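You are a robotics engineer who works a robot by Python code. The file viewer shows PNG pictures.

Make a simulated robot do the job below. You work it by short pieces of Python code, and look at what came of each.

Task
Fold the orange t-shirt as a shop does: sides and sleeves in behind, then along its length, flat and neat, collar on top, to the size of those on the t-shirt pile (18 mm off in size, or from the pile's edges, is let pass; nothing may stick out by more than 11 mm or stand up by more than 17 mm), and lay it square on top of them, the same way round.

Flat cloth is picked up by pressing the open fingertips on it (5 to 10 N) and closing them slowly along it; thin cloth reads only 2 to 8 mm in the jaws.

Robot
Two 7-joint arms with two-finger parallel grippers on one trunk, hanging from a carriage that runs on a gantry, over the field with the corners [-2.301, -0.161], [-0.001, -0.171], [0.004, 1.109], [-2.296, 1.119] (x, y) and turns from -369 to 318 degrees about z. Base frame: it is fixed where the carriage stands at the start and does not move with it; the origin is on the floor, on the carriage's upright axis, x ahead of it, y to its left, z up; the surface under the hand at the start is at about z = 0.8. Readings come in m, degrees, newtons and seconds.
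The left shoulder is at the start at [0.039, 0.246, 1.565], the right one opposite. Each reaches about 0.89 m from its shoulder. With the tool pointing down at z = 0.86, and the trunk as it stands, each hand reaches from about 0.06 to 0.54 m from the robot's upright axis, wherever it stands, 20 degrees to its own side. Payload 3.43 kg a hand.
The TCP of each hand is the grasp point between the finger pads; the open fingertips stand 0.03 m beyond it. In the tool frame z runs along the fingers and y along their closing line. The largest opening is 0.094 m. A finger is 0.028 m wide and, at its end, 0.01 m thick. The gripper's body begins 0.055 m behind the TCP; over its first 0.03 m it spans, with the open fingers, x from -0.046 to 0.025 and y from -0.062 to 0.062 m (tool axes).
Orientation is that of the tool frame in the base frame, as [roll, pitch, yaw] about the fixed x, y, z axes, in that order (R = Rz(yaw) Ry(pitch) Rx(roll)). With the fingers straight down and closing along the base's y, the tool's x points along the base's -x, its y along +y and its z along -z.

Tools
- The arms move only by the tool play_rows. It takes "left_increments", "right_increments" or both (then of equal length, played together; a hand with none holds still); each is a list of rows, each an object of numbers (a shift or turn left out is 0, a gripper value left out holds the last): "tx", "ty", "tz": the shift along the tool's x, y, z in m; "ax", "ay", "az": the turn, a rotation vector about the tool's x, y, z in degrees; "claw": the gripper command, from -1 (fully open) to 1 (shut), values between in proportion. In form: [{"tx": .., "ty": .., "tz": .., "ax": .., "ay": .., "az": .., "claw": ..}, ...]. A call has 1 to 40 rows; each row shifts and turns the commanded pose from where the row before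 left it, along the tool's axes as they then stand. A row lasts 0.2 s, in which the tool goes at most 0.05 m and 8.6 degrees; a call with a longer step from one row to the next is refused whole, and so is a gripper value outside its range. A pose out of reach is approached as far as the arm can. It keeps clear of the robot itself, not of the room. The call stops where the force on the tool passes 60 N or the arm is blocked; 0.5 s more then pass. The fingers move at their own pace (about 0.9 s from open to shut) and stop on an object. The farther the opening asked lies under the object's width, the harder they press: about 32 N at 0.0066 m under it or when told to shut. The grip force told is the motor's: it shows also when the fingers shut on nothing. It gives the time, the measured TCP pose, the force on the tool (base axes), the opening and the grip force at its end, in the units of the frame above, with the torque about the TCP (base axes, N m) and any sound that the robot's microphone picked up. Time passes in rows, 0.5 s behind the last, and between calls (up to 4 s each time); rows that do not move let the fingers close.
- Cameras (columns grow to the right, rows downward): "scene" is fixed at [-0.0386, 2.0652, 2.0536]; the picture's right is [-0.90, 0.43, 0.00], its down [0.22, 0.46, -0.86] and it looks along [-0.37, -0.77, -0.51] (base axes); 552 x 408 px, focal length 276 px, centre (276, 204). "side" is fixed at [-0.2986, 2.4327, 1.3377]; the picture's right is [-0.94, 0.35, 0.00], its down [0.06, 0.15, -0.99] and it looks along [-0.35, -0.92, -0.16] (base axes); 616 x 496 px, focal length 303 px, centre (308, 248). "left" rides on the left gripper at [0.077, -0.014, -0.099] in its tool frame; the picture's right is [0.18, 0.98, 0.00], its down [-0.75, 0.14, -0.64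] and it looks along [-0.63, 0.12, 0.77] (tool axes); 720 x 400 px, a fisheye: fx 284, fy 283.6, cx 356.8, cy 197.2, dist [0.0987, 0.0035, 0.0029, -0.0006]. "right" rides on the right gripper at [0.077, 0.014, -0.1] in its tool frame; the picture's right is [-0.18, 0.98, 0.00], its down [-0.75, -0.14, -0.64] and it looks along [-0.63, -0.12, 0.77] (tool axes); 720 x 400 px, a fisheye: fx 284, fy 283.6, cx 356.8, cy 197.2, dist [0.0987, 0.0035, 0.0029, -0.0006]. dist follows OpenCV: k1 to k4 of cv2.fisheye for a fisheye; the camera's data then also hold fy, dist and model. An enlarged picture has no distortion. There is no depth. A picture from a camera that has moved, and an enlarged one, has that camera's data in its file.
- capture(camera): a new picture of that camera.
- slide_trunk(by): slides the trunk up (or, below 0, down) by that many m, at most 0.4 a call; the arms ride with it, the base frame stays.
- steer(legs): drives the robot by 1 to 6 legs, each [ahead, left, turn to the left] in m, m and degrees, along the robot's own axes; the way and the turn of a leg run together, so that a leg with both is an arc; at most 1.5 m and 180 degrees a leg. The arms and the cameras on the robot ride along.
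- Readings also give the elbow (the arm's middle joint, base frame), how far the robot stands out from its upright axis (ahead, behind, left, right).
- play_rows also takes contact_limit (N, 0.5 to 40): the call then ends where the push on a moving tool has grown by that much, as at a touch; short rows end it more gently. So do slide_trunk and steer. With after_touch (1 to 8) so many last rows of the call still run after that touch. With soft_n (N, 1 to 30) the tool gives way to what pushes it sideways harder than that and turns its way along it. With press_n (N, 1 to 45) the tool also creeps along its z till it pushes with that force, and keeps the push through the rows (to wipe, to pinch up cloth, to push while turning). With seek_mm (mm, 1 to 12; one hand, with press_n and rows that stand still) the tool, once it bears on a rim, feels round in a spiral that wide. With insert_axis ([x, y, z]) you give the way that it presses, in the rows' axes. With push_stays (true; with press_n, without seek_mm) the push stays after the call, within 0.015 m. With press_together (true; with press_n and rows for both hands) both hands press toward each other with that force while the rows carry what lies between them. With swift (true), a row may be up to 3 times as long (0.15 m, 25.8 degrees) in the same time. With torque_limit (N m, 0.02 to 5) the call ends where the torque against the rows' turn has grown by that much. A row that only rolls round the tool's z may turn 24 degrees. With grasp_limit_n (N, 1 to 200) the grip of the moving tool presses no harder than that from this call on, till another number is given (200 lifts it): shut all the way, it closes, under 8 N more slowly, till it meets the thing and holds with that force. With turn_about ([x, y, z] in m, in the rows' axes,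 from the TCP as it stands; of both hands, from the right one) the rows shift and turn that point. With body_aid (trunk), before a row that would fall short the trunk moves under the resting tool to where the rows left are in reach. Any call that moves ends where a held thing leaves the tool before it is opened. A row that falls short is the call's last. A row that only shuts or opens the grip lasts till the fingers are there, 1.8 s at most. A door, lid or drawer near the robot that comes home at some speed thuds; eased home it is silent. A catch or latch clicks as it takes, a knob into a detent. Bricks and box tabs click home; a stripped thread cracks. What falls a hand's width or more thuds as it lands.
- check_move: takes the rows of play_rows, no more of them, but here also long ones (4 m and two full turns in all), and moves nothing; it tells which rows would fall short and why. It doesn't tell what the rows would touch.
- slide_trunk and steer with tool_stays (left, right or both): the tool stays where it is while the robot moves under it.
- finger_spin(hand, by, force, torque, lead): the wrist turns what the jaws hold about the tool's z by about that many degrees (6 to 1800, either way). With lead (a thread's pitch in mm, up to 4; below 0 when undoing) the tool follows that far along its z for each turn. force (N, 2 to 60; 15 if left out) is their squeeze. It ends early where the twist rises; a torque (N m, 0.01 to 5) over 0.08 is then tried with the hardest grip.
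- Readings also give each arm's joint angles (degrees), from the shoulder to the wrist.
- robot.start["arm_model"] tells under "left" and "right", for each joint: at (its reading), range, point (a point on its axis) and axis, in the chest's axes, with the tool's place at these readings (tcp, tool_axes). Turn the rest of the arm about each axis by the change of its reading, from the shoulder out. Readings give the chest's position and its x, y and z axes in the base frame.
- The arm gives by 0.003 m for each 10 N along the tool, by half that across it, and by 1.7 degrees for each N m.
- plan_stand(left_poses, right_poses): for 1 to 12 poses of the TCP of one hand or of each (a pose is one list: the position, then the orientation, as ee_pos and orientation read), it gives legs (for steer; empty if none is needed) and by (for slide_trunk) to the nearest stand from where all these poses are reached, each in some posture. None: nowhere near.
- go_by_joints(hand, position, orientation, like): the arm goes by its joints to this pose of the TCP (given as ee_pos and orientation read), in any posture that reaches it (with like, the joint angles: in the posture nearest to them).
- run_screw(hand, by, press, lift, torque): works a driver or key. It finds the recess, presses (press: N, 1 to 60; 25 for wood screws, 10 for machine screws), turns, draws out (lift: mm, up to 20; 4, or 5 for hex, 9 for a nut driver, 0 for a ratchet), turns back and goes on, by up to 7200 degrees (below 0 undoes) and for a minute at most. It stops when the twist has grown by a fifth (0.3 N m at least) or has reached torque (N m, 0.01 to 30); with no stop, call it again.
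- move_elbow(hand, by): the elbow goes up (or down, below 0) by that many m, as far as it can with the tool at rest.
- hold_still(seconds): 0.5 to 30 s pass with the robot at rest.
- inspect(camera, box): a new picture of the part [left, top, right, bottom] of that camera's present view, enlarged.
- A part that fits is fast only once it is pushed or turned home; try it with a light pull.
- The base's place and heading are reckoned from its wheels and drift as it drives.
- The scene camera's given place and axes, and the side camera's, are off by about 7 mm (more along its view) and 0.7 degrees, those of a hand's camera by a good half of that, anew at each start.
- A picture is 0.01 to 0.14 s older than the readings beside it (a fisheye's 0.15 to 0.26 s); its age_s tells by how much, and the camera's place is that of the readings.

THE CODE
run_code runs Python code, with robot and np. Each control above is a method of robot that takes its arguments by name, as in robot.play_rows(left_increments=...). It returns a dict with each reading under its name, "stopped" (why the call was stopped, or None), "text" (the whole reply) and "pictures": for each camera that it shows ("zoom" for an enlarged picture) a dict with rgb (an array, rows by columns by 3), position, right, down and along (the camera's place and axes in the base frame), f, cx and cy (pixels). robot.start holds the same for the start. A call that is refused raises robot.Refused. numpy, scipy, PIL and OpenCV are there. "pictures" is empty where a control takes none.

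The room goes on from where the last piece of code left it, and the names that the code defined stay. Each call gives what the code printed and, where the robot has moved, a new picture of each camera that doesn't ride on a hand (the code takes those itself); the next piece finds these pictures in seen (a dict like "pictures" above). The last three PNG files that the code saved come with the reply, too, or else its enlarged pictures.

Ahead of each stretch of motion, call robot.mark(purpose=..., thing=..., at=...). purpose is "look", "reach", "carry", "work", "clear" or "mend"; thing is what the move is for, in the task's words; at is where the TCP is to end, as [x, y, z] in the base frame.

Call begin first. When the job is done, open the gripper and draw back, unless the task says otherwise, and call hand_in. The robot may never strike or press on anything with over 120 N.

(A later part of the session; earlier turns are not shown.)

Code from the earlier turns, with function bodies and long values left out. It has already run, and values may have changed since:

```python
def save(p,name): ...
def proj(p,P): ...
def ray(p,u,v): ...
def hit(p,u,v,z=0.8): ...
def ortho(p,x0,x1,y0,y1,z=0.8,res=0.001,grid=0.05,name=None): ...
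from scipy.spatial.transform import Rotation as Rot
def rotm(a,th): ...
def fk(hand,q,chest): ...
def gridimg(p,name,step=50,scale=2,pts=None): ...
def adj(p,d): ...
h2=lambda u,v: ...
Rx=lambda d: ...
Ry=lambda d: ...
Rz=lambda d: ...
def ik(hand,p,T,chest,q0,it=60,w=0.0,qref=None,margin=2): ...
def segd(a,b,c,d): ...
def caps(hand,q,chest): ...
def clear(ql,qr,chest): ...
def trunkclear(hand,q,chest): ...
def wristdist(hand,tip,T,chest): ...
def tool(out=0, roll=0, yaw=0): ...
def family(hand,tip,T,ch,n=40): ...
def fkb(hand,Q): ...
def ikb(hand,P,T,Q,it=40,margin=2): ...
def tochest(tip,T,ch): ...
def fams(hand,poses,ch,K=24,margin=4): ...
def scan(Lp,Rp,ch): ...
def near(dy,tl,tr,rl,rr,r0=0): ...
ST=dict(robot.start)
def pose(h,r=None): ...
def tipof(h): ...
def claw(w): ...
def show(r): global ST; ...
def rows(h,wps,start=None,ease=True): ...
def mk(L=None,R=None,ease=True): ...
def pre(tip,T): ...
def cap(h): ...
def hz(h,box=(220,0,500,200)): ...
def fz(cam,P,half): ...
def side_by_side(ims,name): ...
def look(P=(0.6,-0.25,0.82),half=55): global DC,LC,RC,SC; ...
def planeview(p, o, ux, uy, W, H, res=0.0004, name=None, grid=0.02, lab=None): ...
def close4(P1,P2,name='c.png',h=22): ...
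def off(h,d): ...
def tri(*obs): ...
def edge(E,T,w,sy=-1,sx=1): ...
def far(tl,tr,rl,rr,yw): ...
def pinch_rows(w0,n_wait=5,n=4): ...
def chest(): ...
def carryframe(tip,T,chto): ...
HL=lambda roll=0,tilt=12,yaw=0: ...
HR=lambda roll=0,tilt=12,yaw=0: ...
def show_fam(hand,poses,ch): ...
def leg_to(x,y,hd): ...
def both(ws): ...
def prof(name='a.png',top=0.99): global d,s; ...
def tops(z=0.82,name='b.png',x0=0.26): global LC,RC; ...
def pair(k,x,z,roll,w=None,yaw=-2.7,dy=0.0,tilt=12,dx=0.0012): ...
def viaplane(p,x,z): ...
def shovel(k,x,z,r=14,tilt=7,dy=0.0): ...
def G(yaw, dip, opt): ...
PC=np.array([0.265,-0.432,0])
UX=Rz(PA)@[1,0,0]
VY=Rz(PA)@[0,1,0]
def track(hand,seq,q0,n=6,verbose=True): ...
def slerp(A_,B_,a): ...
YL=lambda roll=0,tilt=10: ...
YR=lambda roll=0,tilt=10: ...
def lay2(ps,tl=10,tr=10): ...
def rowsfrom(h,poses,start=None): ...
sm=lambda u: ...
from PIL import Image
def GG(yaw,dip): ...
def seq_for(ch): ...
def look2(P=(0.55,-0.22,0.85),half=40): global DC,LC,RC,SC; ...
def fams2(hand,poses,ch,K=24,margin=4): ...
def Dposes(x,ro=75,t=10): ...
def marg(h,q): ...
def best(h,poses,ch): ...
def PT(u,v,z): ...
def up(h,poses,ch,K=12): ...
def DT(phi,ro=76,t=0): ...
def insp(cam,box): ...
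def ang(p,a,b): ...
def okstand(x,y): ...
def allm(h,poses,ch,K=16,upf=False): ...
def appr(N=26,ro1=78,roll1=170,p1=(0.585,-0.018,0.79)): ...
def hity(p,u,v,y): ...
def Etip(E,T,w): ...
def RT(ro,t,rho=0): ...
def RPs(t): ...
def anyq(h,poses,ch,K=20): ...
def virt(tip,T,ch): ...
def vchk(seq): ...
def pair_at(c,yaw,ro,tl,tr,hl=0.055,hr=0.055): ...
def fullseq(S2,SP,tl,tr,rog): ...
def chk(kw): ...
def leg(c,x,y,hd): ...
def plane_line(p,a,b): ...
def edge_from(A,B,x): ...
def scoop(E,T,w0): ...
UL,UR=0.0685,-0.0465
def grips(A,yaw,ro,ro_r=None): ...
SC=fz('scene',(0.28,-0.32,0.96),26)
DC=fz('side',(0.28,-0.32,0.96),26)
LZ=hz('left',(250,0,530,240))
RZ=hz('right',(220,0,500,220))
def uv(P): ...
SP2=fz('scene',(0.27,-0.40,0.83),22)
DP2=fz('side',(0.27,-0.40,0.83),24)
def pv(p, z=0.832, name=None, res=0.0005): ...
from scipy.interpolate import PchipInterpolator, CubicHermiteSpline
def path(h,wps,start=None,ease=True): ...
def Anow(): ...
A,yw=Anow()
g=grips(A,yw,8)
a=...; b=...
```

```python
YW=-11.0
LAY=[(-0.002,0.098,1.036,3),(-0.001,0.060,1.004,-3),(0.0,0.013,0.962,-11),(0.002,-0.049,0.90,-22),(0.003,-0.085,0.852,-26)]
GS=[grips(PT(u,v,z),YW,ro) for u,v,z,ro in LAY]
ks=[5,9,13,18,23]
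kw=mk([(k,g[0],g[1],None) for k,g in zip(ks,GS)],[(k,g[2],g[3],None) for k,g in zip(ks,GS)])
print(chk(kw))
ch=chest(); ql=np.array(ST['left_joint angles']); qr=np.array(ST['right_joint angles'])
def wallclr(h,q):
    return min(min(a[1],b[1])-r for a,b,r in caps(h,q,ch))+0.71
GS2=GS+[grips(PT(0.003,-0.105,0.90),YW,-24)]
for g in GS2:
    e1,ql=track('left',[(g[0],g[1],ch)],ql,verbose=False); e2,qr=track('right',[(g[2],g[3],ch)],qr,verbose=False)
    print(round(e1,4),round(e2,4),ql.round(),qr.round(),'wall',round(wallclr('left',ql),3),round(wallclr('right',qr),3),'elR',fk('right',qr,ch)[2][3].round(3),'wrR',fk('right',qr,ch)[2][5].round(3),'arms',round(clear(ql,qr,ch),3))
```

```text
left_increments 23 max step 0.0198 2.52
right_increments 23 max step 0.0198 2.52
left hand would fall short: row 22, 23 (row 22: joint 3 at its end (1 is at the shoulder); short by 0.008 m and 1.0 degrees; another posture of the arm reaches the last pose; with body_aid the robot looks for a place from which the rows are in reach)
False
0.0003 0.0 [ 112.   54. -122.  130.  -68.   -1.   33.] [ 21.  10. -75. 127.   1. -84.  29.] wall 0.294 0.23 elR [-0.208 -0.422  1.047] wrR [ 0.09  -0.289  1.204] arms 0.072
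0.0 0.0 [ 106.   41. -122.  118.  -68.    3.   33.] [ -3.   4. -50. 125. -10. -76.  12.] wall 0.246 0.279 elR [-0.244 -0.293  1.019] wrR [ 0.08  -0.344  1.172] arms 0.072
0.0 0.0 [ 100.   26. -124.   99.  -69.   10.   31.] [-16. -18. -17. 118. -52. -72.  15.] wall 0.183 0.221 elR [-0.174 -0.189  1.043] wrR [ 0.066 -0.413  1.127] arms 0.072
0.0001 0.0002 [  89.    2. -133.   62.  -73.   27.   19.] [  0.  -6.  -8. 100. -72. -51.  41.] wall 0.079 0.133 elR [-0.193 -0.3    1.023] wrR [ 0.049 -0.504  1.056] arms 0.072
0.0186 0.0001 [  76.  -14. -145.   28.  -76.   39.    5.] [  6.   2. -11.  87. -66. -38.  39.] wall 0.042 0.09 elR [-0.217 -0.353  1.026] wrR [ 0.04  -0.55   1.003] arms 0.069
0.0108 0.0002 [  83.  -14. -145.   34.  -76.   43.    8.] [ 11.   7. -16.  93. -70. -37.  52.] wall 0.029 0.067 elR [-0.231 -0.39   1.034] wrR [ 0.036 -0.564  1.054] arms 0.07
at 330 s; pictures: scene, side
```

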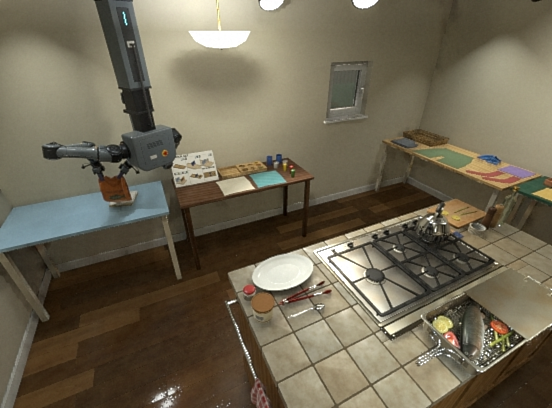

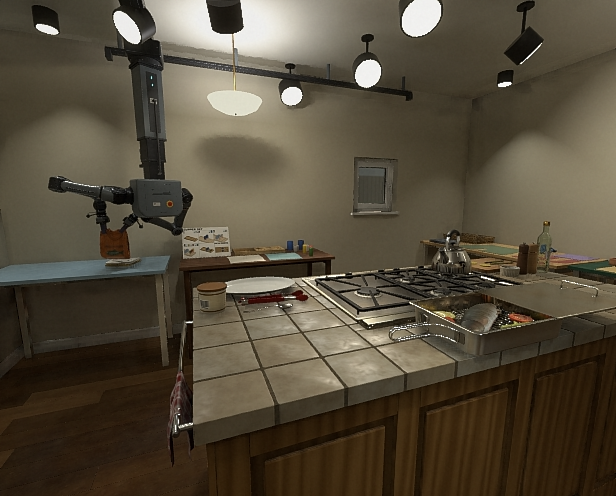

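```python
def interp(GSl,ch,n=2):
    out=[]
    for a,b in zip(GSl[:-1],GSl[1:]):
        for t in np.linspace(0,1,n+1)[1:]:
            sl=lambda A_,B_: Rot.from_rotvec(t*Rot.from_matrix(B_@A_.T).as_rotvec()).as_matrix()@A_
            out.append((a[0]*(1-t)+b[0]*t,sl(a[1],b[1]),a[2]*(1-t)+b[2]*t,sl(a[3],b[3]),ch))
    return out
for dz in (-0.033,-0.05,-0.07):
    ch=chest(); ch[2]+=dz
    seq=[(*GS2[0],ch)]+interp(GS2,ch,3)
    print(dz,vchk(seq))
    ql=np.array(ST['left_joint angles']); qr=np.array(ST['right_joint angles'])
    for g in GS2:
        e1,ql=track('left',[(g[0],g[1],ch)],ql,verbose=False); e2,qr=track('right',[(g[2],g[3],ch)],qr,verbose=False)
        print('  ',round(e1,4),round(e2,4),ql.round(),qr.round(),'wall',round(wallclr('left',ql),3),round(wallclr('right',qr),3),'elR',fk('right',qr,ch)[2][3].round(3),'arms',round(clear(ql,qr,ch),3))
```

```text
-0.033 left hand would fall short: row 13 (row 13: joint 3, 5 at its end (1 is at the shoulder); short by 0.004 m and 0.0 degrees; another posture of the arm reaches the last pose; with body_aid the robot looks for a place from which the rows are in reach)
   0.0002 0.0 [ 117.   54. -121.  131.  -71.    4.   34.] [ 20.   7. -72. 129.   2. -90.  25.] wall 0.294 0.245 elR [-0.193 -0.407  1.01 ] arms 0.072
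   0.0 0.0 [ 112.   42. -123.  120.  -69.    7.   35.] [ -3.   1. -51. 128.  -1. -82.   2.] wall 0.246 0.279 elR [-0.226 -0.284  0.987] arms 0.072
   0.0 0.0001 [ 105.   26. -125.  102.  -69.   14.   32.] [ -9. -20. -14. 119. -77. -75.  40.] wall 0.187 0.218 elR [-0.145 -0.215  1.01 ] arms 0.072
   0.0 0.0002 [  95.    3. -133.   68.  -72.   29.   21.] [  5.   1. -15. 104. -74. -48.  55.] wall 0.082 0.12 elR [-0.214 -0.342  0.991] arms 0.072
   0.0067 0.0001 [  79.  -14. -145.   29.  -80.   42.    3.] [  9.   8. -19.  93. -67. -35.  51.] wall 0.032 0.082 elR [-0.238 -0.384  0.999] arms 0.071
   0.0008 0.0002 [  85.  -15. -145.   32.  -81.   45.    3.] [ 15.  14. -22.  99. -70. -33.  63.] wall 0.018 0.061 elR [-0.25  -0.427  1.014] arms 0.072
-0.05 right hand would fall short: row 6, 7, 8, 9, 10, 11, 12, 13 (row 6: the arm would meet the robot's body; short by 0.021 m and 2.0 degrees; another posture of the arm reaches the last pose; with body_aid the robot looks for a place from which the rows are in reach)
   0.0002 0.0 [ 120.   54. -121.  132.  -72.    7.   34.] [ 20.   5. -70. 131.   3. -93.  22.] wall 0.294 0.251 elR [-0.182 -0.401  0.993] arms 0.072
   0.0 0.0 [ 114.   42. -123.  120.  -70.    9.   35.] [ -1.  -0. -53. 130.   3. -85.  -0.] wall 0.246 0.279 elR [-0.217 -0.289  0.97 ] arms 0.072
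   0.0 0.015 [ 108.   26. -126.  103.  -69.   16.   33.] [ -6. -19. -44. 122.  78. -89. -86.] wall 0.187 0.222 elR [-0.134 -0.223  0.995] arms 0.076
   0.0 0.0729 [  97.    3. -134.   70.  -72.   31.   22.] [  -1.  -21.  -24.  113.   69. -104.  -86.] wall 0.083 0.146 elR [-0.117 -0.251  0.997] arms 0.085
   0.002 0.1038 [  82.  -14. -145.   32.  -81.   43.    4.] [   5.  -21.  -12.  103.   70. -111.  -96.] wall 0.029 0.096 elR [-0.104 -0.282  0.999] arms 0.093
   0.0002 0.0643 [  90.  -13. -145.   40.  -78.   47.    8.] [   8.  -21.  -13.  105.   71. -111.  -95.] wall 0.023 0.086 elR [-0.097 -0.294  1.002] arms 0.086
-0.07 right hand would fall short: row 6, 7, 8, 9, 10, 11, 12, 13 (row 6: the arm would meet the robot's body; short by 0.019 m and 2.0 degrees; another posture of the arm reaches the last pose; with body_aid the robot looks for a place from which the rows are in reach)
   0.0 0.0 [ 123.   55. -120.  132.  -73.   10.   35.] [ 20.   2. -69. 132.   3. -96.  20.] wall 0.294 0.256 elR [-0.169 -0.396  0.974] arms 0.072
   0.0 0.0 [ 118.   42. -123.  121.  -70.   12.   36.] [  1.  -1. -54. 131.   7. -88.  -2.] wall 0.246 0.279 elR [-0.204 -0.3    0.951] arms 0.072
   0.0 0.0002 [ 111.   26. -126.  104.  -69.   18.   33.] [-13. -21. -40. 125.  50. -87. -67.] wall 0.187 0.221 elR [-0.142 -0.186  0.983] arms 0.072
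   0.0 0.0538 [ 100.    4. -134.   72.  -72.   32.   23.] [   0.  -21.  -25.  114.   71. -105.  -87.] wall 0.086 0.146 elR [-0.113 -0.254  0.978] arms 0.083
   0.0001 0.0889 [  86.  -12. -145.   39.  -79.   44.    7.] [   5.  -21.  -14.  104.   70. -111.  -94.] wall 0.031 0.099 elR [-0.103 -0.282  0.98 ] arms 0.091
   0.0001 0.0459 [  94.  -12. -145.   46.  -77.   48.   11.] [   8.  -21.  -14.  106.   73. -112.  -95.] wall 0.026 0.087 elR [-0.095 -0.297  0.983] arms 0.084
at 330 s; pictures: scene, side
```

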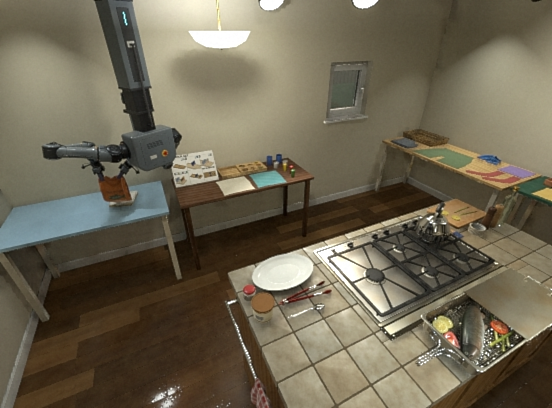

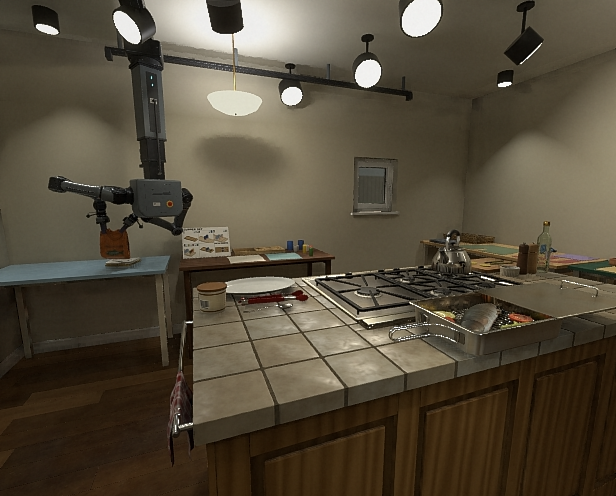

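```python
for rof in (-24,-22,-20):
    LAY=[(-0.002,0.098,1.036,3),(-0.001,0.060,1.004,-3),(0.0,0.013,0.962,-11),(0.002,-0.049,0.90,max(-20,rof+2)),(0.003,-0.085,0.852,rof),(0.003,-0.108,0.89,rof+4)]
    GS=[grips(PT(u,v,z),YW,ro) for u,v,z,ro in LAY]
    ks=[5,9,13,18,23,27]
    kw=mk([(k,g[0],g[1],None) for k,g in zip(ks,GS)],[(k,g[2],g[3],None) for k,g in zip(ks,GS)])
    print(rof,chk(kw))
    ch=chest(); ql=np.array(ST['left_joint angles']); qr=np.array(ST['right_joint angles'])
    for g in GS:
        e1,ql=track('left',[(g[0],g[1],ch)],ql,verbose=False); e2,qr=track('right',[(g[2],g[3],ch)],qr,verbose=False)
        print('  ',round(e1,4),round(e2,4),ql.round(),qr.round(),'wall',round(wallclr('left',ql),3),round(wallclr('right',qr),3))
```

```text
left_increments 27 max step 0.0195 2.1
right_increments 27 max step 0.0196 2.1
left hand would fall short: row 23 (row 23: joint 3 at its end (1 is at the shoulder); short by 0.004 m and 0.0 degrees; another posture of the arm reaches the last pose; with body_aid the robot looks for a place from which the rows are in reach)
-24 False
   0.0003 0.0 [ 112.   54. -122.  130.  -68.   -1.   33.] [ 21.  10. -75. 127.   1. -84.  29.] wall 0.294 0.23
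   0.0 0.0 [ 106.   41. -122.  118.  -68.    3.   33.] [ -3.   4. -50. 125. -10. -76.  12.] wall 0.246 0.279
   0.0 0.0 [ 100.   26. -124.   99.  -69.   10.   31.] [-16. -18. -17. 118. -52. -72.  15.] wall 0.183 0.221
   0.0 0.0002 [  90.    4. -131.   66.  -71.   24.   20.] [ -1.  -8.  -7. 101. -70. -54.  37.] wall 0.086 0.142
   0.0103 0.0001 [  77.  -12. -142.   30.  -75.   37.    6.] [  5.   0. -10.  88. -65. -41.  37.] wall 0.043 0.098
   0.0001 0.0001 [  83.  -11. -140.   36.  -74.   38.    9.] [  8.   6. -14.  94. -67. -41.  45.] wall 0.032 0.079
left_increments 27 max step 0.0196 2.17
right_increments 27 max step 0.0196 2.17
every row is in reach
-22 True
   0.0003 0.0 [ 112.   54. -122.  130.  -68.   -1.   33.] [ 21.  10. -75. 127.   1. -84.  29.] wall 0.294 0.23
   0.0 0.0 [ 106.   41. -122.  118.  -68.    3.   33.] [ -3.   4. -50. 125. -10. -76.  12.] wall 0.246 0.279
   0.0 0.0 [ 100.   26. -124.   99.  -69.   10.   31.] [-16. -18. -17. 118. -52. -72.  15.] wall 0.183 0.221
   0.0 0.0002 [  90.    4. -131.   66.  -71.   24.   20.] [ -1.  -8.  -7. 101. -70. -54.  37.] wall 0.086 0.142
   0.0001 0.0001 [  78.  -12. -144.   34.  -72.   38.   10.] [  4.   0. -11.  89. -64. -42.  35.] wall 0.046 0.105
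   0.0002 0.0001 [  84.   -7. -135.   42.  -73.   32.   11.] [  7.   5. -14.  95. -66. -43.  43.] wall 0.039 0.086
left_increments 27 max step 0.0193 2.12
right_increments 27 max step 0.0194 2.12
every row is in reach
-20 True
   0.0003 0.0 [ 112.   54. -122.  130.  -68.   -1.   33.] [ 21.  10. -75. 127.   1. -84.  29.] wall 0.294 0.23
   0.0 0.0 [ 106.   41. -122.  118.  -68.    3.   33.] [ -3.   4. -50. 125. -10. -76.  12.] wall 0.246 0.279
   0.0 0.0 [ 100.   26. -124.   99.  -69.   10.   31.] [-16. -18. -17. 118. -52. -72.  15.] wall 0.183 0.221
   0.0 0.0002 [  90.    7. -129.   69.  -70.   21.   22.] [ -3.  -9.  -7. 102. -68. -56.  33.] wall 0.094 0.151
   0.0001 0.0001 [  80.   -8. -138.   40.  -71.   31.   12.] [  3.  -1. -10.  91. -62. -44.  31.] wall 0.052 0.113
   0.0002 0.0001 [  85.   -4. -131.   47.  -72.   27.   13.] [  6.   4. -13.  96. -65. -45.  40.] wall 0.046 0.093
at 330 s; pictures: scene, side
```

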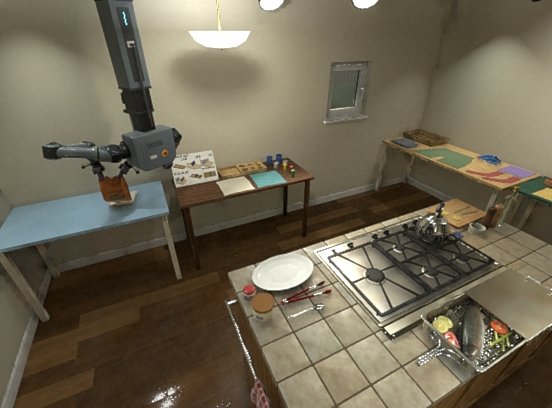

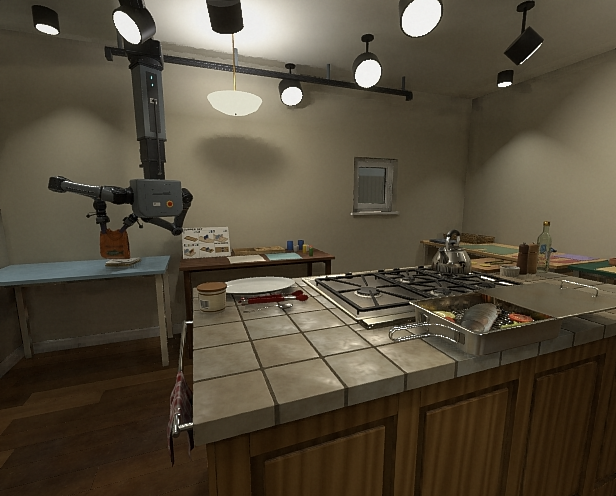

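```python
LAY=[(-0.002,0.098,1.037,3),(-0.001,0.062,1.005,-3),(0.0,0.015,0.962,-11)]
GS=[grips(PT(u,v,z),YW,ro) for u,v,z,ro in LAY]; ks=[6,11,16]
kw=mk([(k,g[0],g[1],None) for k,g in zip(ks,GS)],[(k,g[2],g[3],None) for k,g in zip(ks,GS)])
if chk(kw):
    robot.mark(purpose='carry',thing='orange t-shirt, onto the t-shirt pile',at=[float(x) for x in GS[-1][0]-0.03*GS[-1][1][:,2]])
    r=robot.play_rows(**kw); show(r)
    SC=fz('scene',(0.27,-0.39,0.88),26); DC=fz('side',(0.27,-0.39,0.88),27)
    side_by_side([SC['rgb'],DC['rgb']],'s.png')
    LC=cap('left'); RC=cap('right'); side_by_side([LC['rgb'],RC['rgb']],'h.png')
```

```text
left_increments 16 max step 0.0161 1.92
right_increments 16 max step 0.0162 1.92
every row is in reach
t 334.3 stopped: None
left tip [ 0.3354 -0.4302  0.9618] z [ 0.03  0.18 -0.98] y [-0.19 -0.96 -0.19] F [-0.6, 0.1, 0.7] w 0.0067 g 19.0 q [100, 27, -125, 100, -68, 10, 31] el [0.45, -0.27, 1.398]
right tip [ 0.2224 -0.4099  0.9714] z [ 0.71  0.   -0.71] y [0.19 0.96 0.19] F [2.9, -3.6, 0.7] w 0.008 g 21.1 q [0, 4, -32, 117, -57, -62, 49] el [-0.235, -0.319, 1.02]
base [-0.0469, -0.1389, -61.3] [-0.0471, -0.1391, 1.359]
["left joints allow a turn about the tool's z of: [210.0, -140.0]", "right joints allow a turn about the tool's z of: [40.0, -310.0]", 'stops so far: 1']
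at 335 s; pictures: scene, side, s.png, h.png
```

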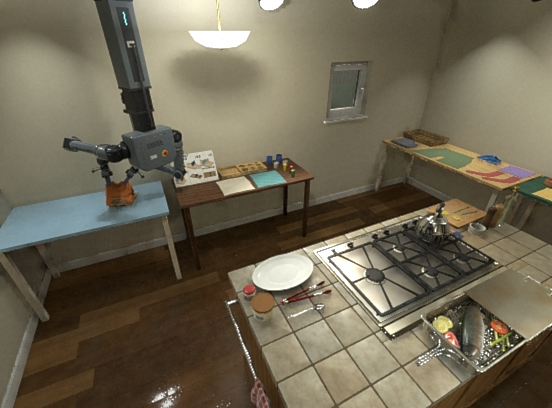

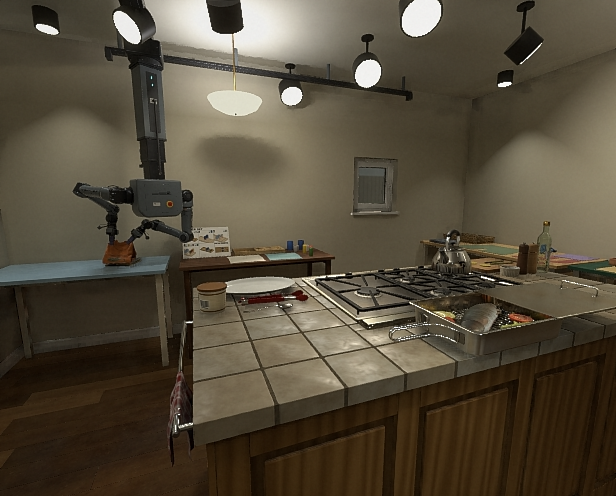

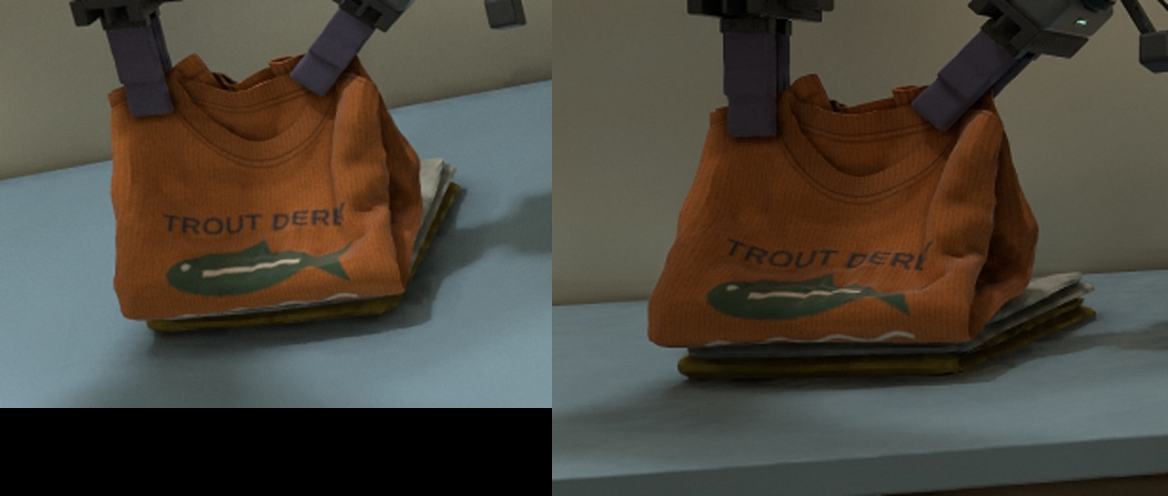

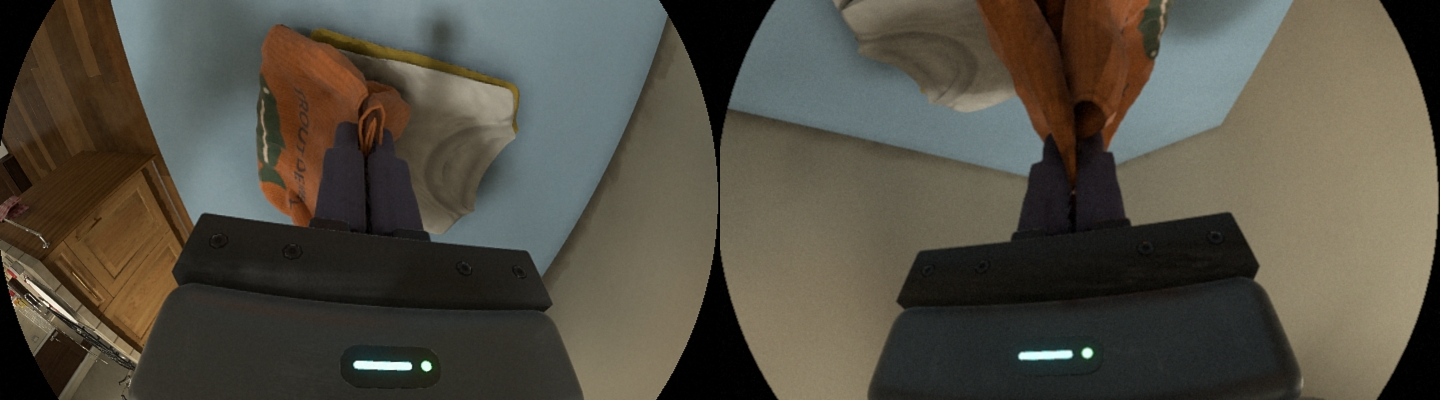

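```python
LZ=hz('left',(230,0,530,260)); RZ=hz('right',(200,0,500,220))
side_by_side([LZ['rgb'],RZ['rgb']],'h.png')
a=pv(LC,0.845); 
Image.fromarray(a).save('p.png')
for nm,s,d in [('fish eye',(185,267),(720-552,291)),('+x fold corner',(124,316),(652-552,342)),('-x fold corner',(402,293),(973-552,340)),('wave end',(358,295),(914-552,336)),('hem bulge -x',(420,160),(1038-552,228)),('must -x near',(399,309),(957-552,366)),('must +x near',(150,326),(682-552,368))]:
    X,e=tri((SC,*s),(DC,*d)); print(nm,X,uv(X),e)
```

```text
fish eye [ 0.3443 -0.331   0.8673] [0.0556 0.1158] [[-4.1, 1.9], [5.8, -1.7]]
+x fold corner [ 0.3946 -0.342   0.8312] [0.107  0.1159] [[0.6, -0.5], [-1.1, 0.2]]
-x fold corner [ 0.1931 -0.2942  0.8267] [-0.1    0.119] [[2.5, -1.5], [-3.9, 1.1]]
wave end [ 0.2259 -0.2921  0.8333] [-0.0685  0.1281] [[-0.2, -0.1], [0.1, -0.1]]
hem bulge -x [ 0.1628 -0.4049  0.8866] [-0.1056  0.0043] [[0.5, -0.4], [-0.8, 0.2]]
must -x near [ 0.2023 -0.3008  0.8085] [-0.0896  0.1145] [[-1.1, 0.3], [1.4, -0.5]]
must +x near [ 0.3833 -0.3617  0.8077] [0.1003 0.0942] [[0.6, -0.5], [-1.1, 0.3]]
at 335 s; pictures: h.png, p.png
```

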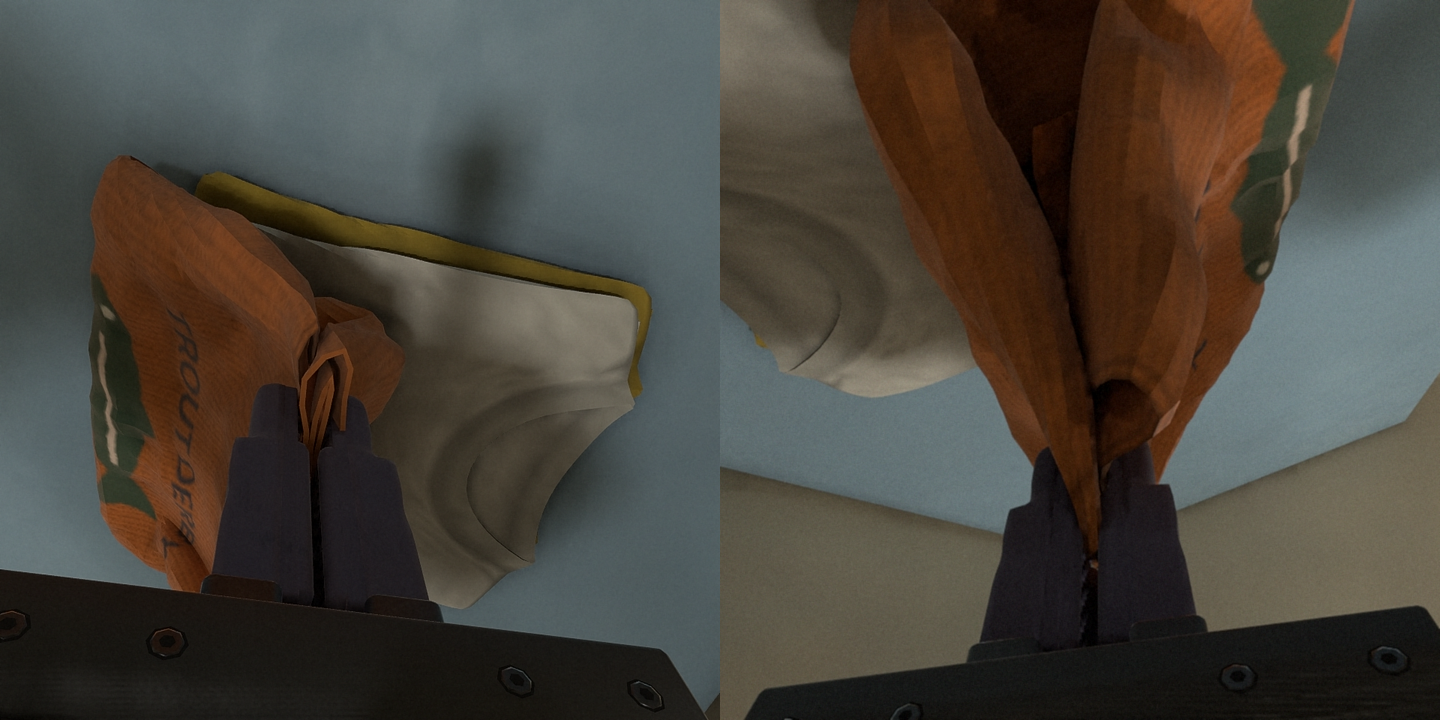

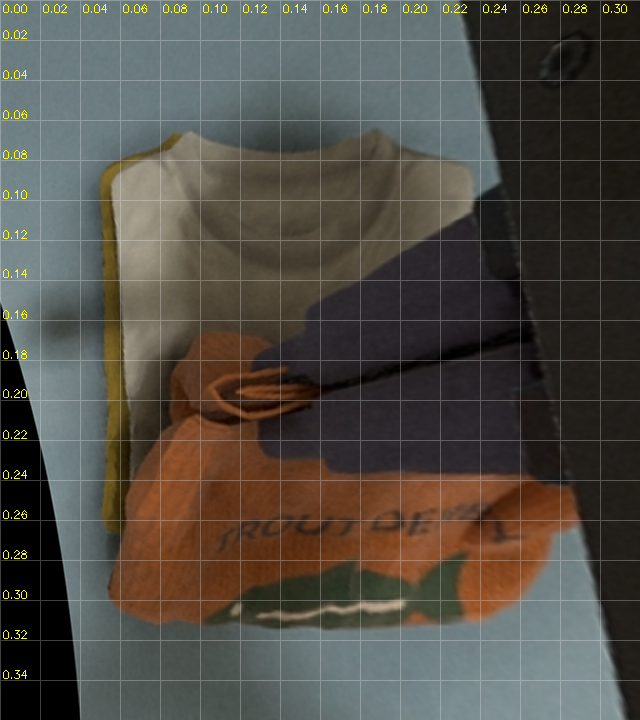

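```python
YW=-12.0
LAY=[(0.0,-0.032,0.942,-18),(0.001,-0.068,0.890,-21)]
GS=[grips(PT(u,v,z),YW,ro) for u,v,z,ro in LAY]; ks=[6,13]
kw=mk([(k,g[0],g[1],None) for k,g in zip(ks,GS)],[(k,g[2],g[3],None) for k,g in zip(ks,GS)])
def lookpile(P=(0.27,-0.42,0.86),half=24):
    global SC,DC,LC,RC
    SC=fz('scene',P,half); DC=fz('side',P,half+1)
    side_by_side([SC['rgb'],DC['rgb']],'s.png')
    LC=cap('left'); RC=cap('right'); side_by_side([LC['rgb'],RC['rgb']],'h.png')
if chk(kw):
    robot.mark(purpose='carry',thing='orange t-shirt, onto the t-shirt pile',at=[float(x) for x in GS[-1][0]-0.03*GS[-1][1][:,2]])
    r=robot.play_rows(**kw); show(r)
    lookpile(); Image.fromarray(pv(LC,0.84)).save('p.png')
```

```text
left_increments 13 max step 0.0115 1.51
right_increments 13 max step 0.0113 1.48
every row is in reach
t 337.7 stopped: None
left tip [ 0.3189 -0.5129  0.8903] z [ 0.08  0.35 -0.93] y [-0.19 -0.91 -0.36] F [-0.1, 1.0, 1.0] w 0.0067 g 19.2 q [87, -1, -133, 55, -73, 27, 15] el [0.323, -0.367, 1.319]
right tip [ 0.2047 -0.4931  0.9002] z [ 0.74  0.11 -0.67] y [0.19 0.91 0.36] F [3.1, -1.1, 0.5] w 0.008 g 21.2 q [4, 6, -19, 99, -63, -42, 46] el [-0.24, -0.352, 1.024]
base [-0.0469, -0.1389, -61.3] [-0.0471, -0.1393, 1.359]
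["left joints allow a turn about the tool's z of: [190.0, -160.0]", "right joints allow a turn about the tool's z of: [70.0, -290.0]", 'stops so far: 1']
at 338 s; pictures: scene, side, s.png, h.png, p.png
```

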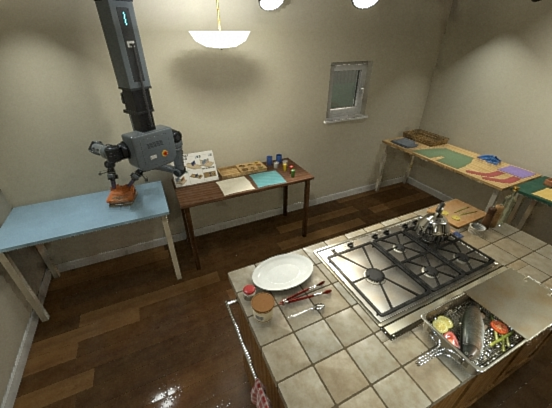

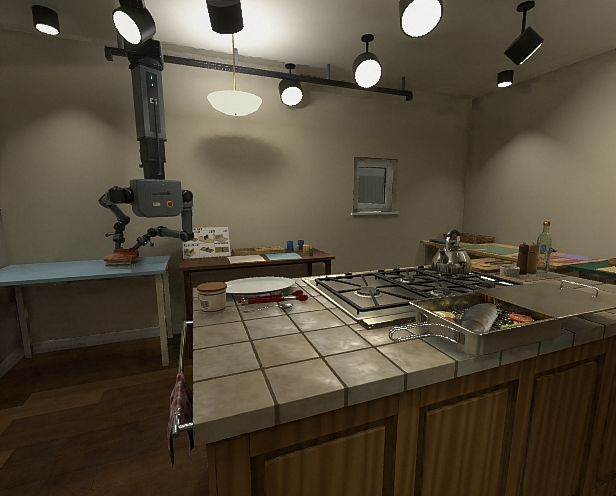

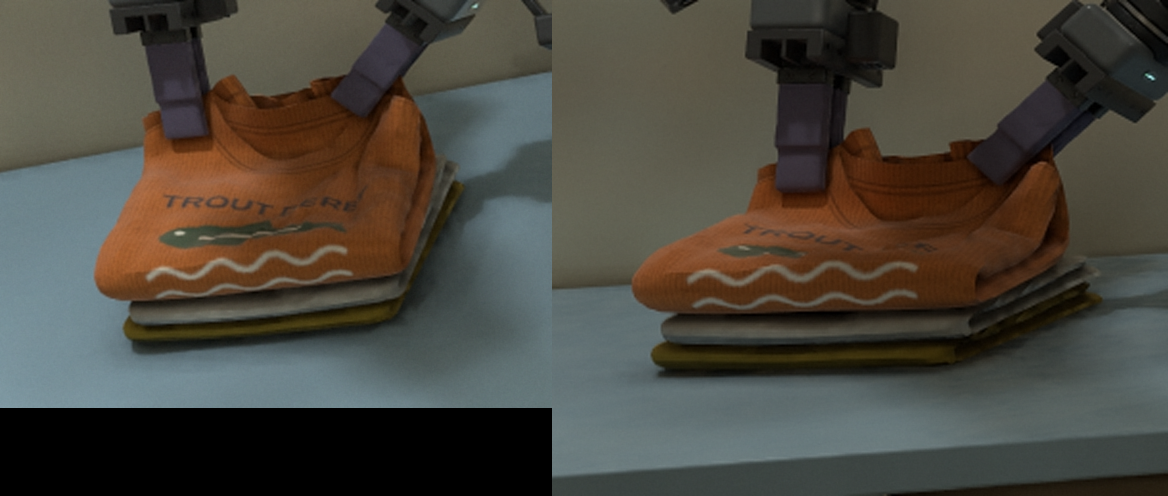

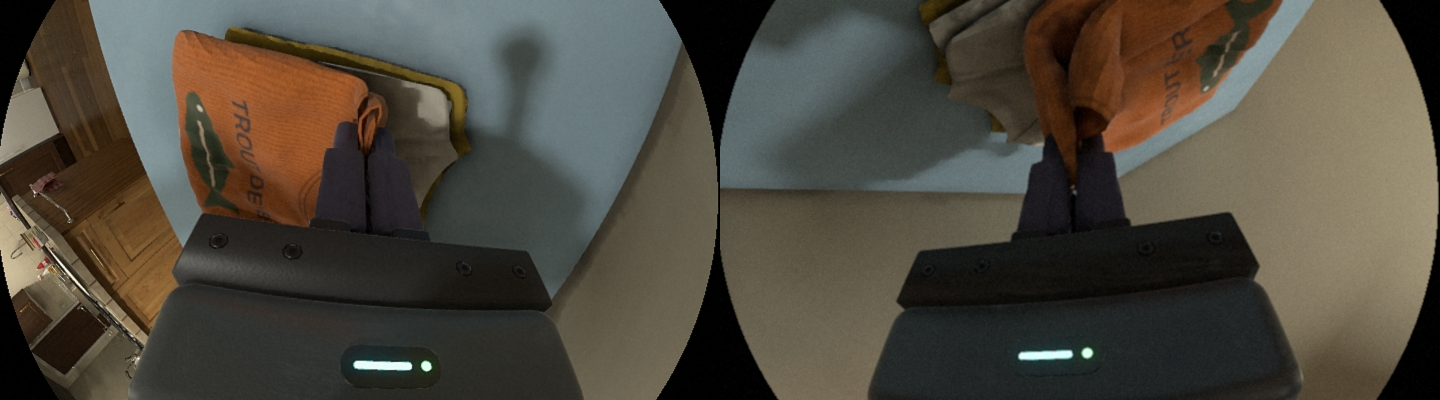

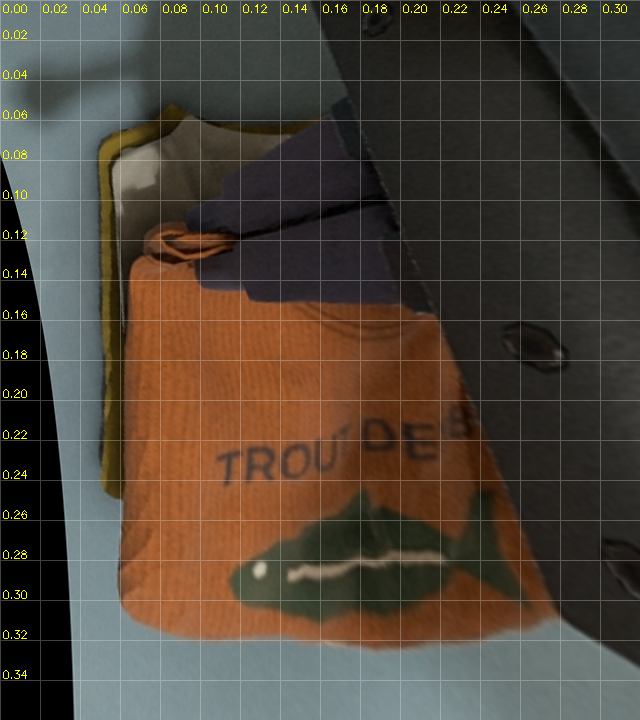

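```python
LZ=hz('left',(160,0,480,240)); RZ=hz('right',(190,0,570,200))
side_by_side([LZ['rgb'],RZ['rgb']],'h.png')
S2=fz('scene',(0.29,-0.34,0.84),15); D2=fz('side',(0.29,-0.34,0.84),15)
side_by_side([S2['rgb'],D2['rgb']],'s.png')
print(uv(LC['position']),LC['position'][2],uv(RC['position']),RC['position'][2])
X,e=tri((LC,199,107),(SC,180,232),(DC,738-552,249)); print('eye',X,uv(X),e)
X,e=tri((LC,199,107),(RC,1208-720,83)); print('eye hands',X,uv(X),e)
for nm,s,d in [('wave1 +x',(148,279),(689-552,283)),('wave1 -x',(346,250),(916-552,267)),('wave2 -x',(352,275),(917-552,296)),('wave2 +x',(157,295),(696-552,305))]:
    X,e=tri((SC,*s),(DC,*d)); print(nm,X,uv(X),e)
```

```text
[ 0.1477 -0.1   ] 1.0168 [-0.1918 -0.0753] 0.9416
eye [ 0.3317 -0.3802  0.8744] [0.0539 0.065 ] [[-0.1, -0.1], [-0.8, -0.1], [4.8, -0.5]]
eye hands [ 0.3305 -0.3762  0.8718] [0.0519 0.0687] [[-0.6, 0.1], [-0.4, -0.2]]
wave1 +x [ 0.3554 -0.343   0.8599] [0.069  0.1065] [[0.2, -0.3], [-0.4, 0.1]]
wave1 -x [ 0.2215 -0.3123  0.867 ] [-0.0684  0.1074] [[0.4, -0.4], [-0.8, 0.2]]
wave2 -x [ 0.2219 -0.3067  0.8488] [-0.0692  0.113 ] [[0.9, -0.7], [-1.5, 0.4]]
wave2 +x [ 0.3535 -0.3448  0.8449] [0.0675 0.1043] [[0.5, -0.5], [-0.9, 0.2]]
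at 338 s; pictures: h.png, s.png
```

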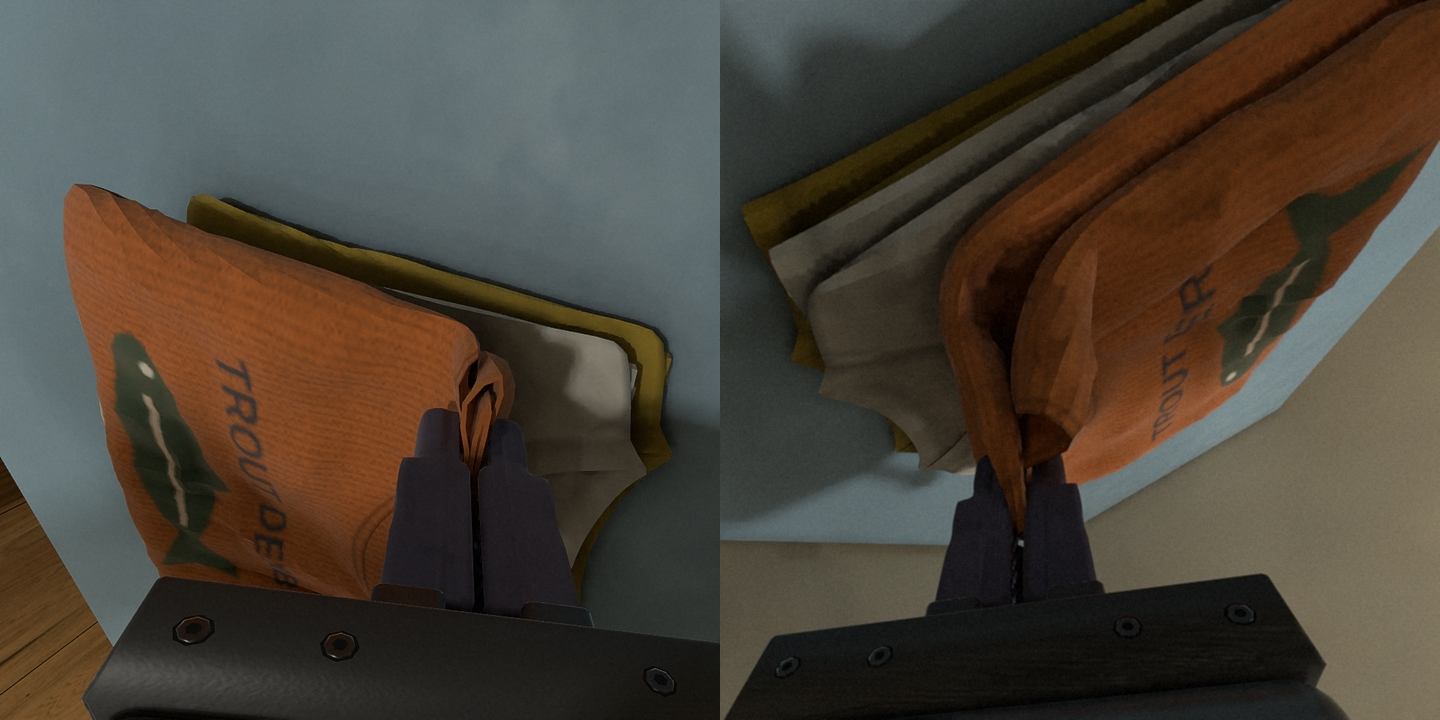

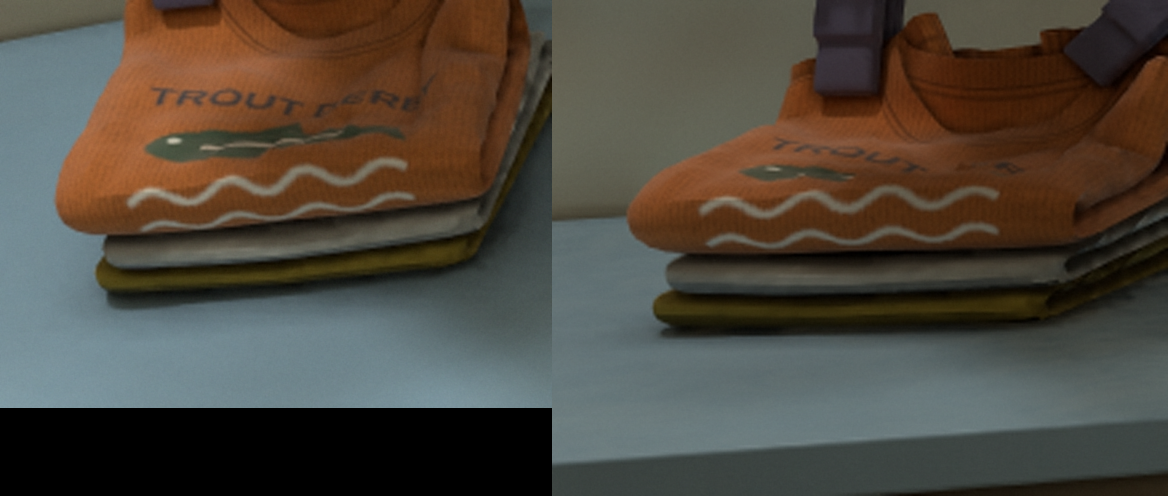

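```python
for nm,p,(a,b),z in [('white far +x',LZ,(626,350),0.834),('must far +x',LZ,(660,335),0.815),('must near +x',LZ,(195,196),0.812),('white neck +x',LZ,(645,474),0.832),('must neck +x',LZ,(671,459),0.812),('orange fold +x',LZ,(75,186),0.857),('orange +x edge mid',LZ,(300,263),0.862),('orange +x edge',LZ,(440,312),0.875),
   ('white far -x top',RZ,(88,295),0.836),('white far -x low',RZ,(49,248),0.825),('must far -x',RZ,(22,205),0.806),('white neck -x',RZ,(101,393),0.832),('white neck +x',RZ,(202,470),0.832),('white -x edge',RZ,(300,178),0.836),('orange low edge',RZ,(400,110),0.845)]:
    P=hit(p,a,b,z); print(nm,np.round(P,4),uv(P))
X,e=tri((LZ,645,474),(RZ,202,470)); print('neck +x tri',X,uv(X),e)
u0=0.003
LAY=[(u0,-0.084,0.858,-21,None),(u0,-0.084,0.858,-21,0.028),(u0,-0.100,0.868,-17,0.028),(u0,-0.135,0.872,-8,0.028),(u0,-0.140,0.93,-4,0.028)]
GS=[grips(PT(u,v,z),YW,ro) for u,v,z,ro,w in LAY]; ks=[6,9,12,17,22]
kw=mk([(k,g[0],g[1],l[4]) for k,g,l in zip(ks,GS,LAY)],[(k,g[2],g[3],l[4]) for k,g,l in zip(ks,GS,LAY)])
print(chk(kw))
ch=chest(); ql=np.array(ST['left_joint angles']); qr=np.array(ST['right_joint angles'])
for g in GS:
    e1,ql=track('left',[(g[0],g[1],ch)],ql,verbose=False); e2,qr=track('right',[(g[2],g[3],ch)],qr,verbose=False)
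    print('  ',round(e1,4),round(e2,4),ql.round(),qr.round(),'wall',round(wallclr('left',ql),3),round(wallclr('right',qr),3),'lowR',round(min(min(a[2],b[2])-r for a,b,r in [c for i,c in enumerate(caps('right',qr,ch)) if i!=5]),3))
T=GS[0][3]; p=GS[0][2]-0.03*T[:,2]; print('right cam at',p+T@[0.077,0.014,-0.1],uv(p+T@[0.077,0.014,-0.1]))
```

```text
white far +x [ 0.3419 -0.5519  0.834 ] [ 0.1011 -0.1005]
must far +x [ 0.3432 -0.5615  0.815 ] [ 0.1043 -0.1095]
must near +x [ 0.3839 -0.3663  0.812 ] [0.1019 0.0899]
white neck +x [ 0.2977 -0.5665  0.832 ] [ 0.0611 -0.1242]
must neck +x [ 0.2962 -0.5755  0.812 ] [ 0.0615 -0.1333]
orange fold +x [ 0.3878 -0.356   0.857 ] [0.1034 0.1007]
orange +x edge mid [ 0.3671 -0.4496  0.862 ] [0.1035 0.0049]
orange +x edge [ 0.3582 -0.5028  0.875 ] [ 0.1063 -0.049 ]
white far -x top [ 0.1534 -0.51    0.836 ] [-0.0921 -0.1003]
white far -x low [ 0.1463 -0.5104  0.825 ] [-0.0989 -0.1022]
must far -x [ 0.1479 -0.5128  0.806 ] [-0.0968 -0.1042]
white neck -x [ 0.1879 -0.5408  0.832 ] [-0.0517 -0.1229]
white neck +x [ 0.2887 -0.5623  0.832 ] [ 0.0513 -0.1221]
white -x edge [ 0.1711 -0.4458  0.836 ] [-0.0887 -0.0338]
orange low edge [ 0.1663 -0.4196  0.845 ] [-0.099  -0.0092]
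neck +x tri [ 0.2962 -0.5661  0.8284] [ 0.0595 -0.1242] [[-1.2, -0.7], [-0.7, 0.5]]
left_increments 22 max step 0.0156 2.04
right_increments 22 max step 0.0156 2.04
every row is in reach
True
   0.0 0.0001 [  80.   -9. -139.   39.  -72.   33.   10.] [  6.   8. -21.  93. -57. -37.  42.] wall 0.048 0.108 lowR 0.884
   0.0 0.0001 [  80.   -9. -138.   38.  -73.   32.    9.] [  7.  10. -23.  93. -56. -36.  44.] wall 0.047 0.107 lowR 0.884
   0.0002 0.0 [  82.   -5. -132.   43.  -71.   27.   11.] [  8.  12. -25.  95. -55. -38.  44.] wall 0.048 0.102 lowR 0.895
   0.0 0.0001 [  83.   -1. -125.   49.  -66.   18.   14.] [ 10.  15. -27.  97. -49. -40.  38.] wall 0.046 0.082 lowR 0.901
   0.0003 0.0003 [  90.    7. -119.   63.  -67.   14.   18.] [ 13.  16. -27. 105. -56. -47.  46.] wall 0.048 0.083 lowR 0.959
right cam at [ 0.06074321 -0.4794499   0.90971996] [-0.1891 -0.0905]
at 338 s; pictures: scene, side
```

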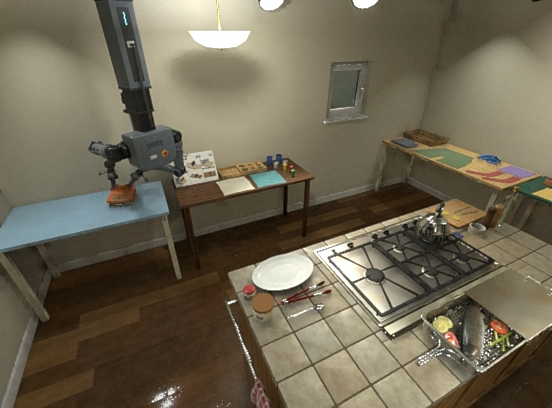

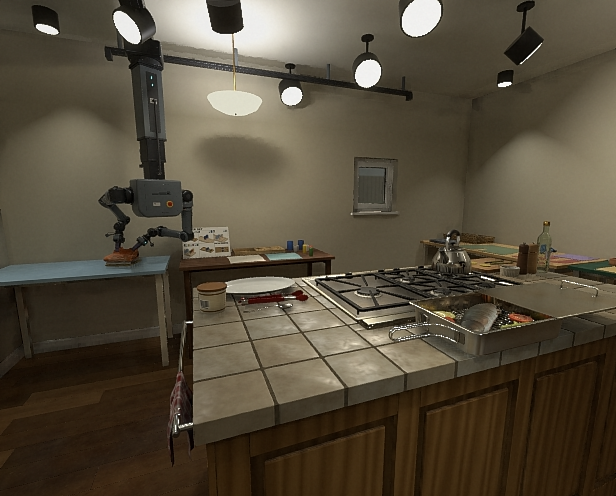

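```python
u0=0.0015
g=grips(PT(u0,-0.084,0.855),YW,-21)
kw=mk([(6,g[0],g[1],None)],[(6,g[2],g[3],None)])
if chk(kw):
    robot.mark(purpose='carry',thing='orange t-shirt, onto the t-shirt pile',at=[float(x) for x in g[0]-0.03*g[1][:,2]])
    r=robot.play_rows(**kw); show(r)
    lookpile(half=22)
    LZ=hz('left',(150,0,480,240)); RZ=hz('right',(190,0,570,200))
    side_by_side([LZ['rgb'],RZ['rgb']],'z.png')
```

```text
left_increments 6 max step 0.0085 0.03
right_increments 6 max step 0.0085 0.09
every row is in reach
t 339.4 stopped: None
left tip [ 0.3151 -0.5289  0.855 ] z [ 0.08  0.35 -0.93] y [-0.19 -0.91 -0.36] F [-0.4, 1.7, 1.7] w 0.0067 g 19.4 q [80, -9, -140, 39, -71, 34, 11] el [0.278, -0.375, 1.278]
right tip [ 0.2022 -0.5074  0.8636] z [ 0.73  0.11 -0.67] y [0.2  0.91 0.36] F [2.6, -2.5, 1.4] w 0.008 g 21.4 q [5, 6, -19, 92, -58, -39, 40] el [-0.242, -0.356, 1.025]
base [-0.0469, -0.1389, -61.3] [-0.0473, -0.1392, 1.359]
["left joints allow a turn about the tool's z of: [190.0, -170.0]", "right joints allow a turn about the tool's z of: [70.0, -280.0]", 'stops so far: 1']
at 340 s; pictures: scene, side, s.png, h.png, z.png
```

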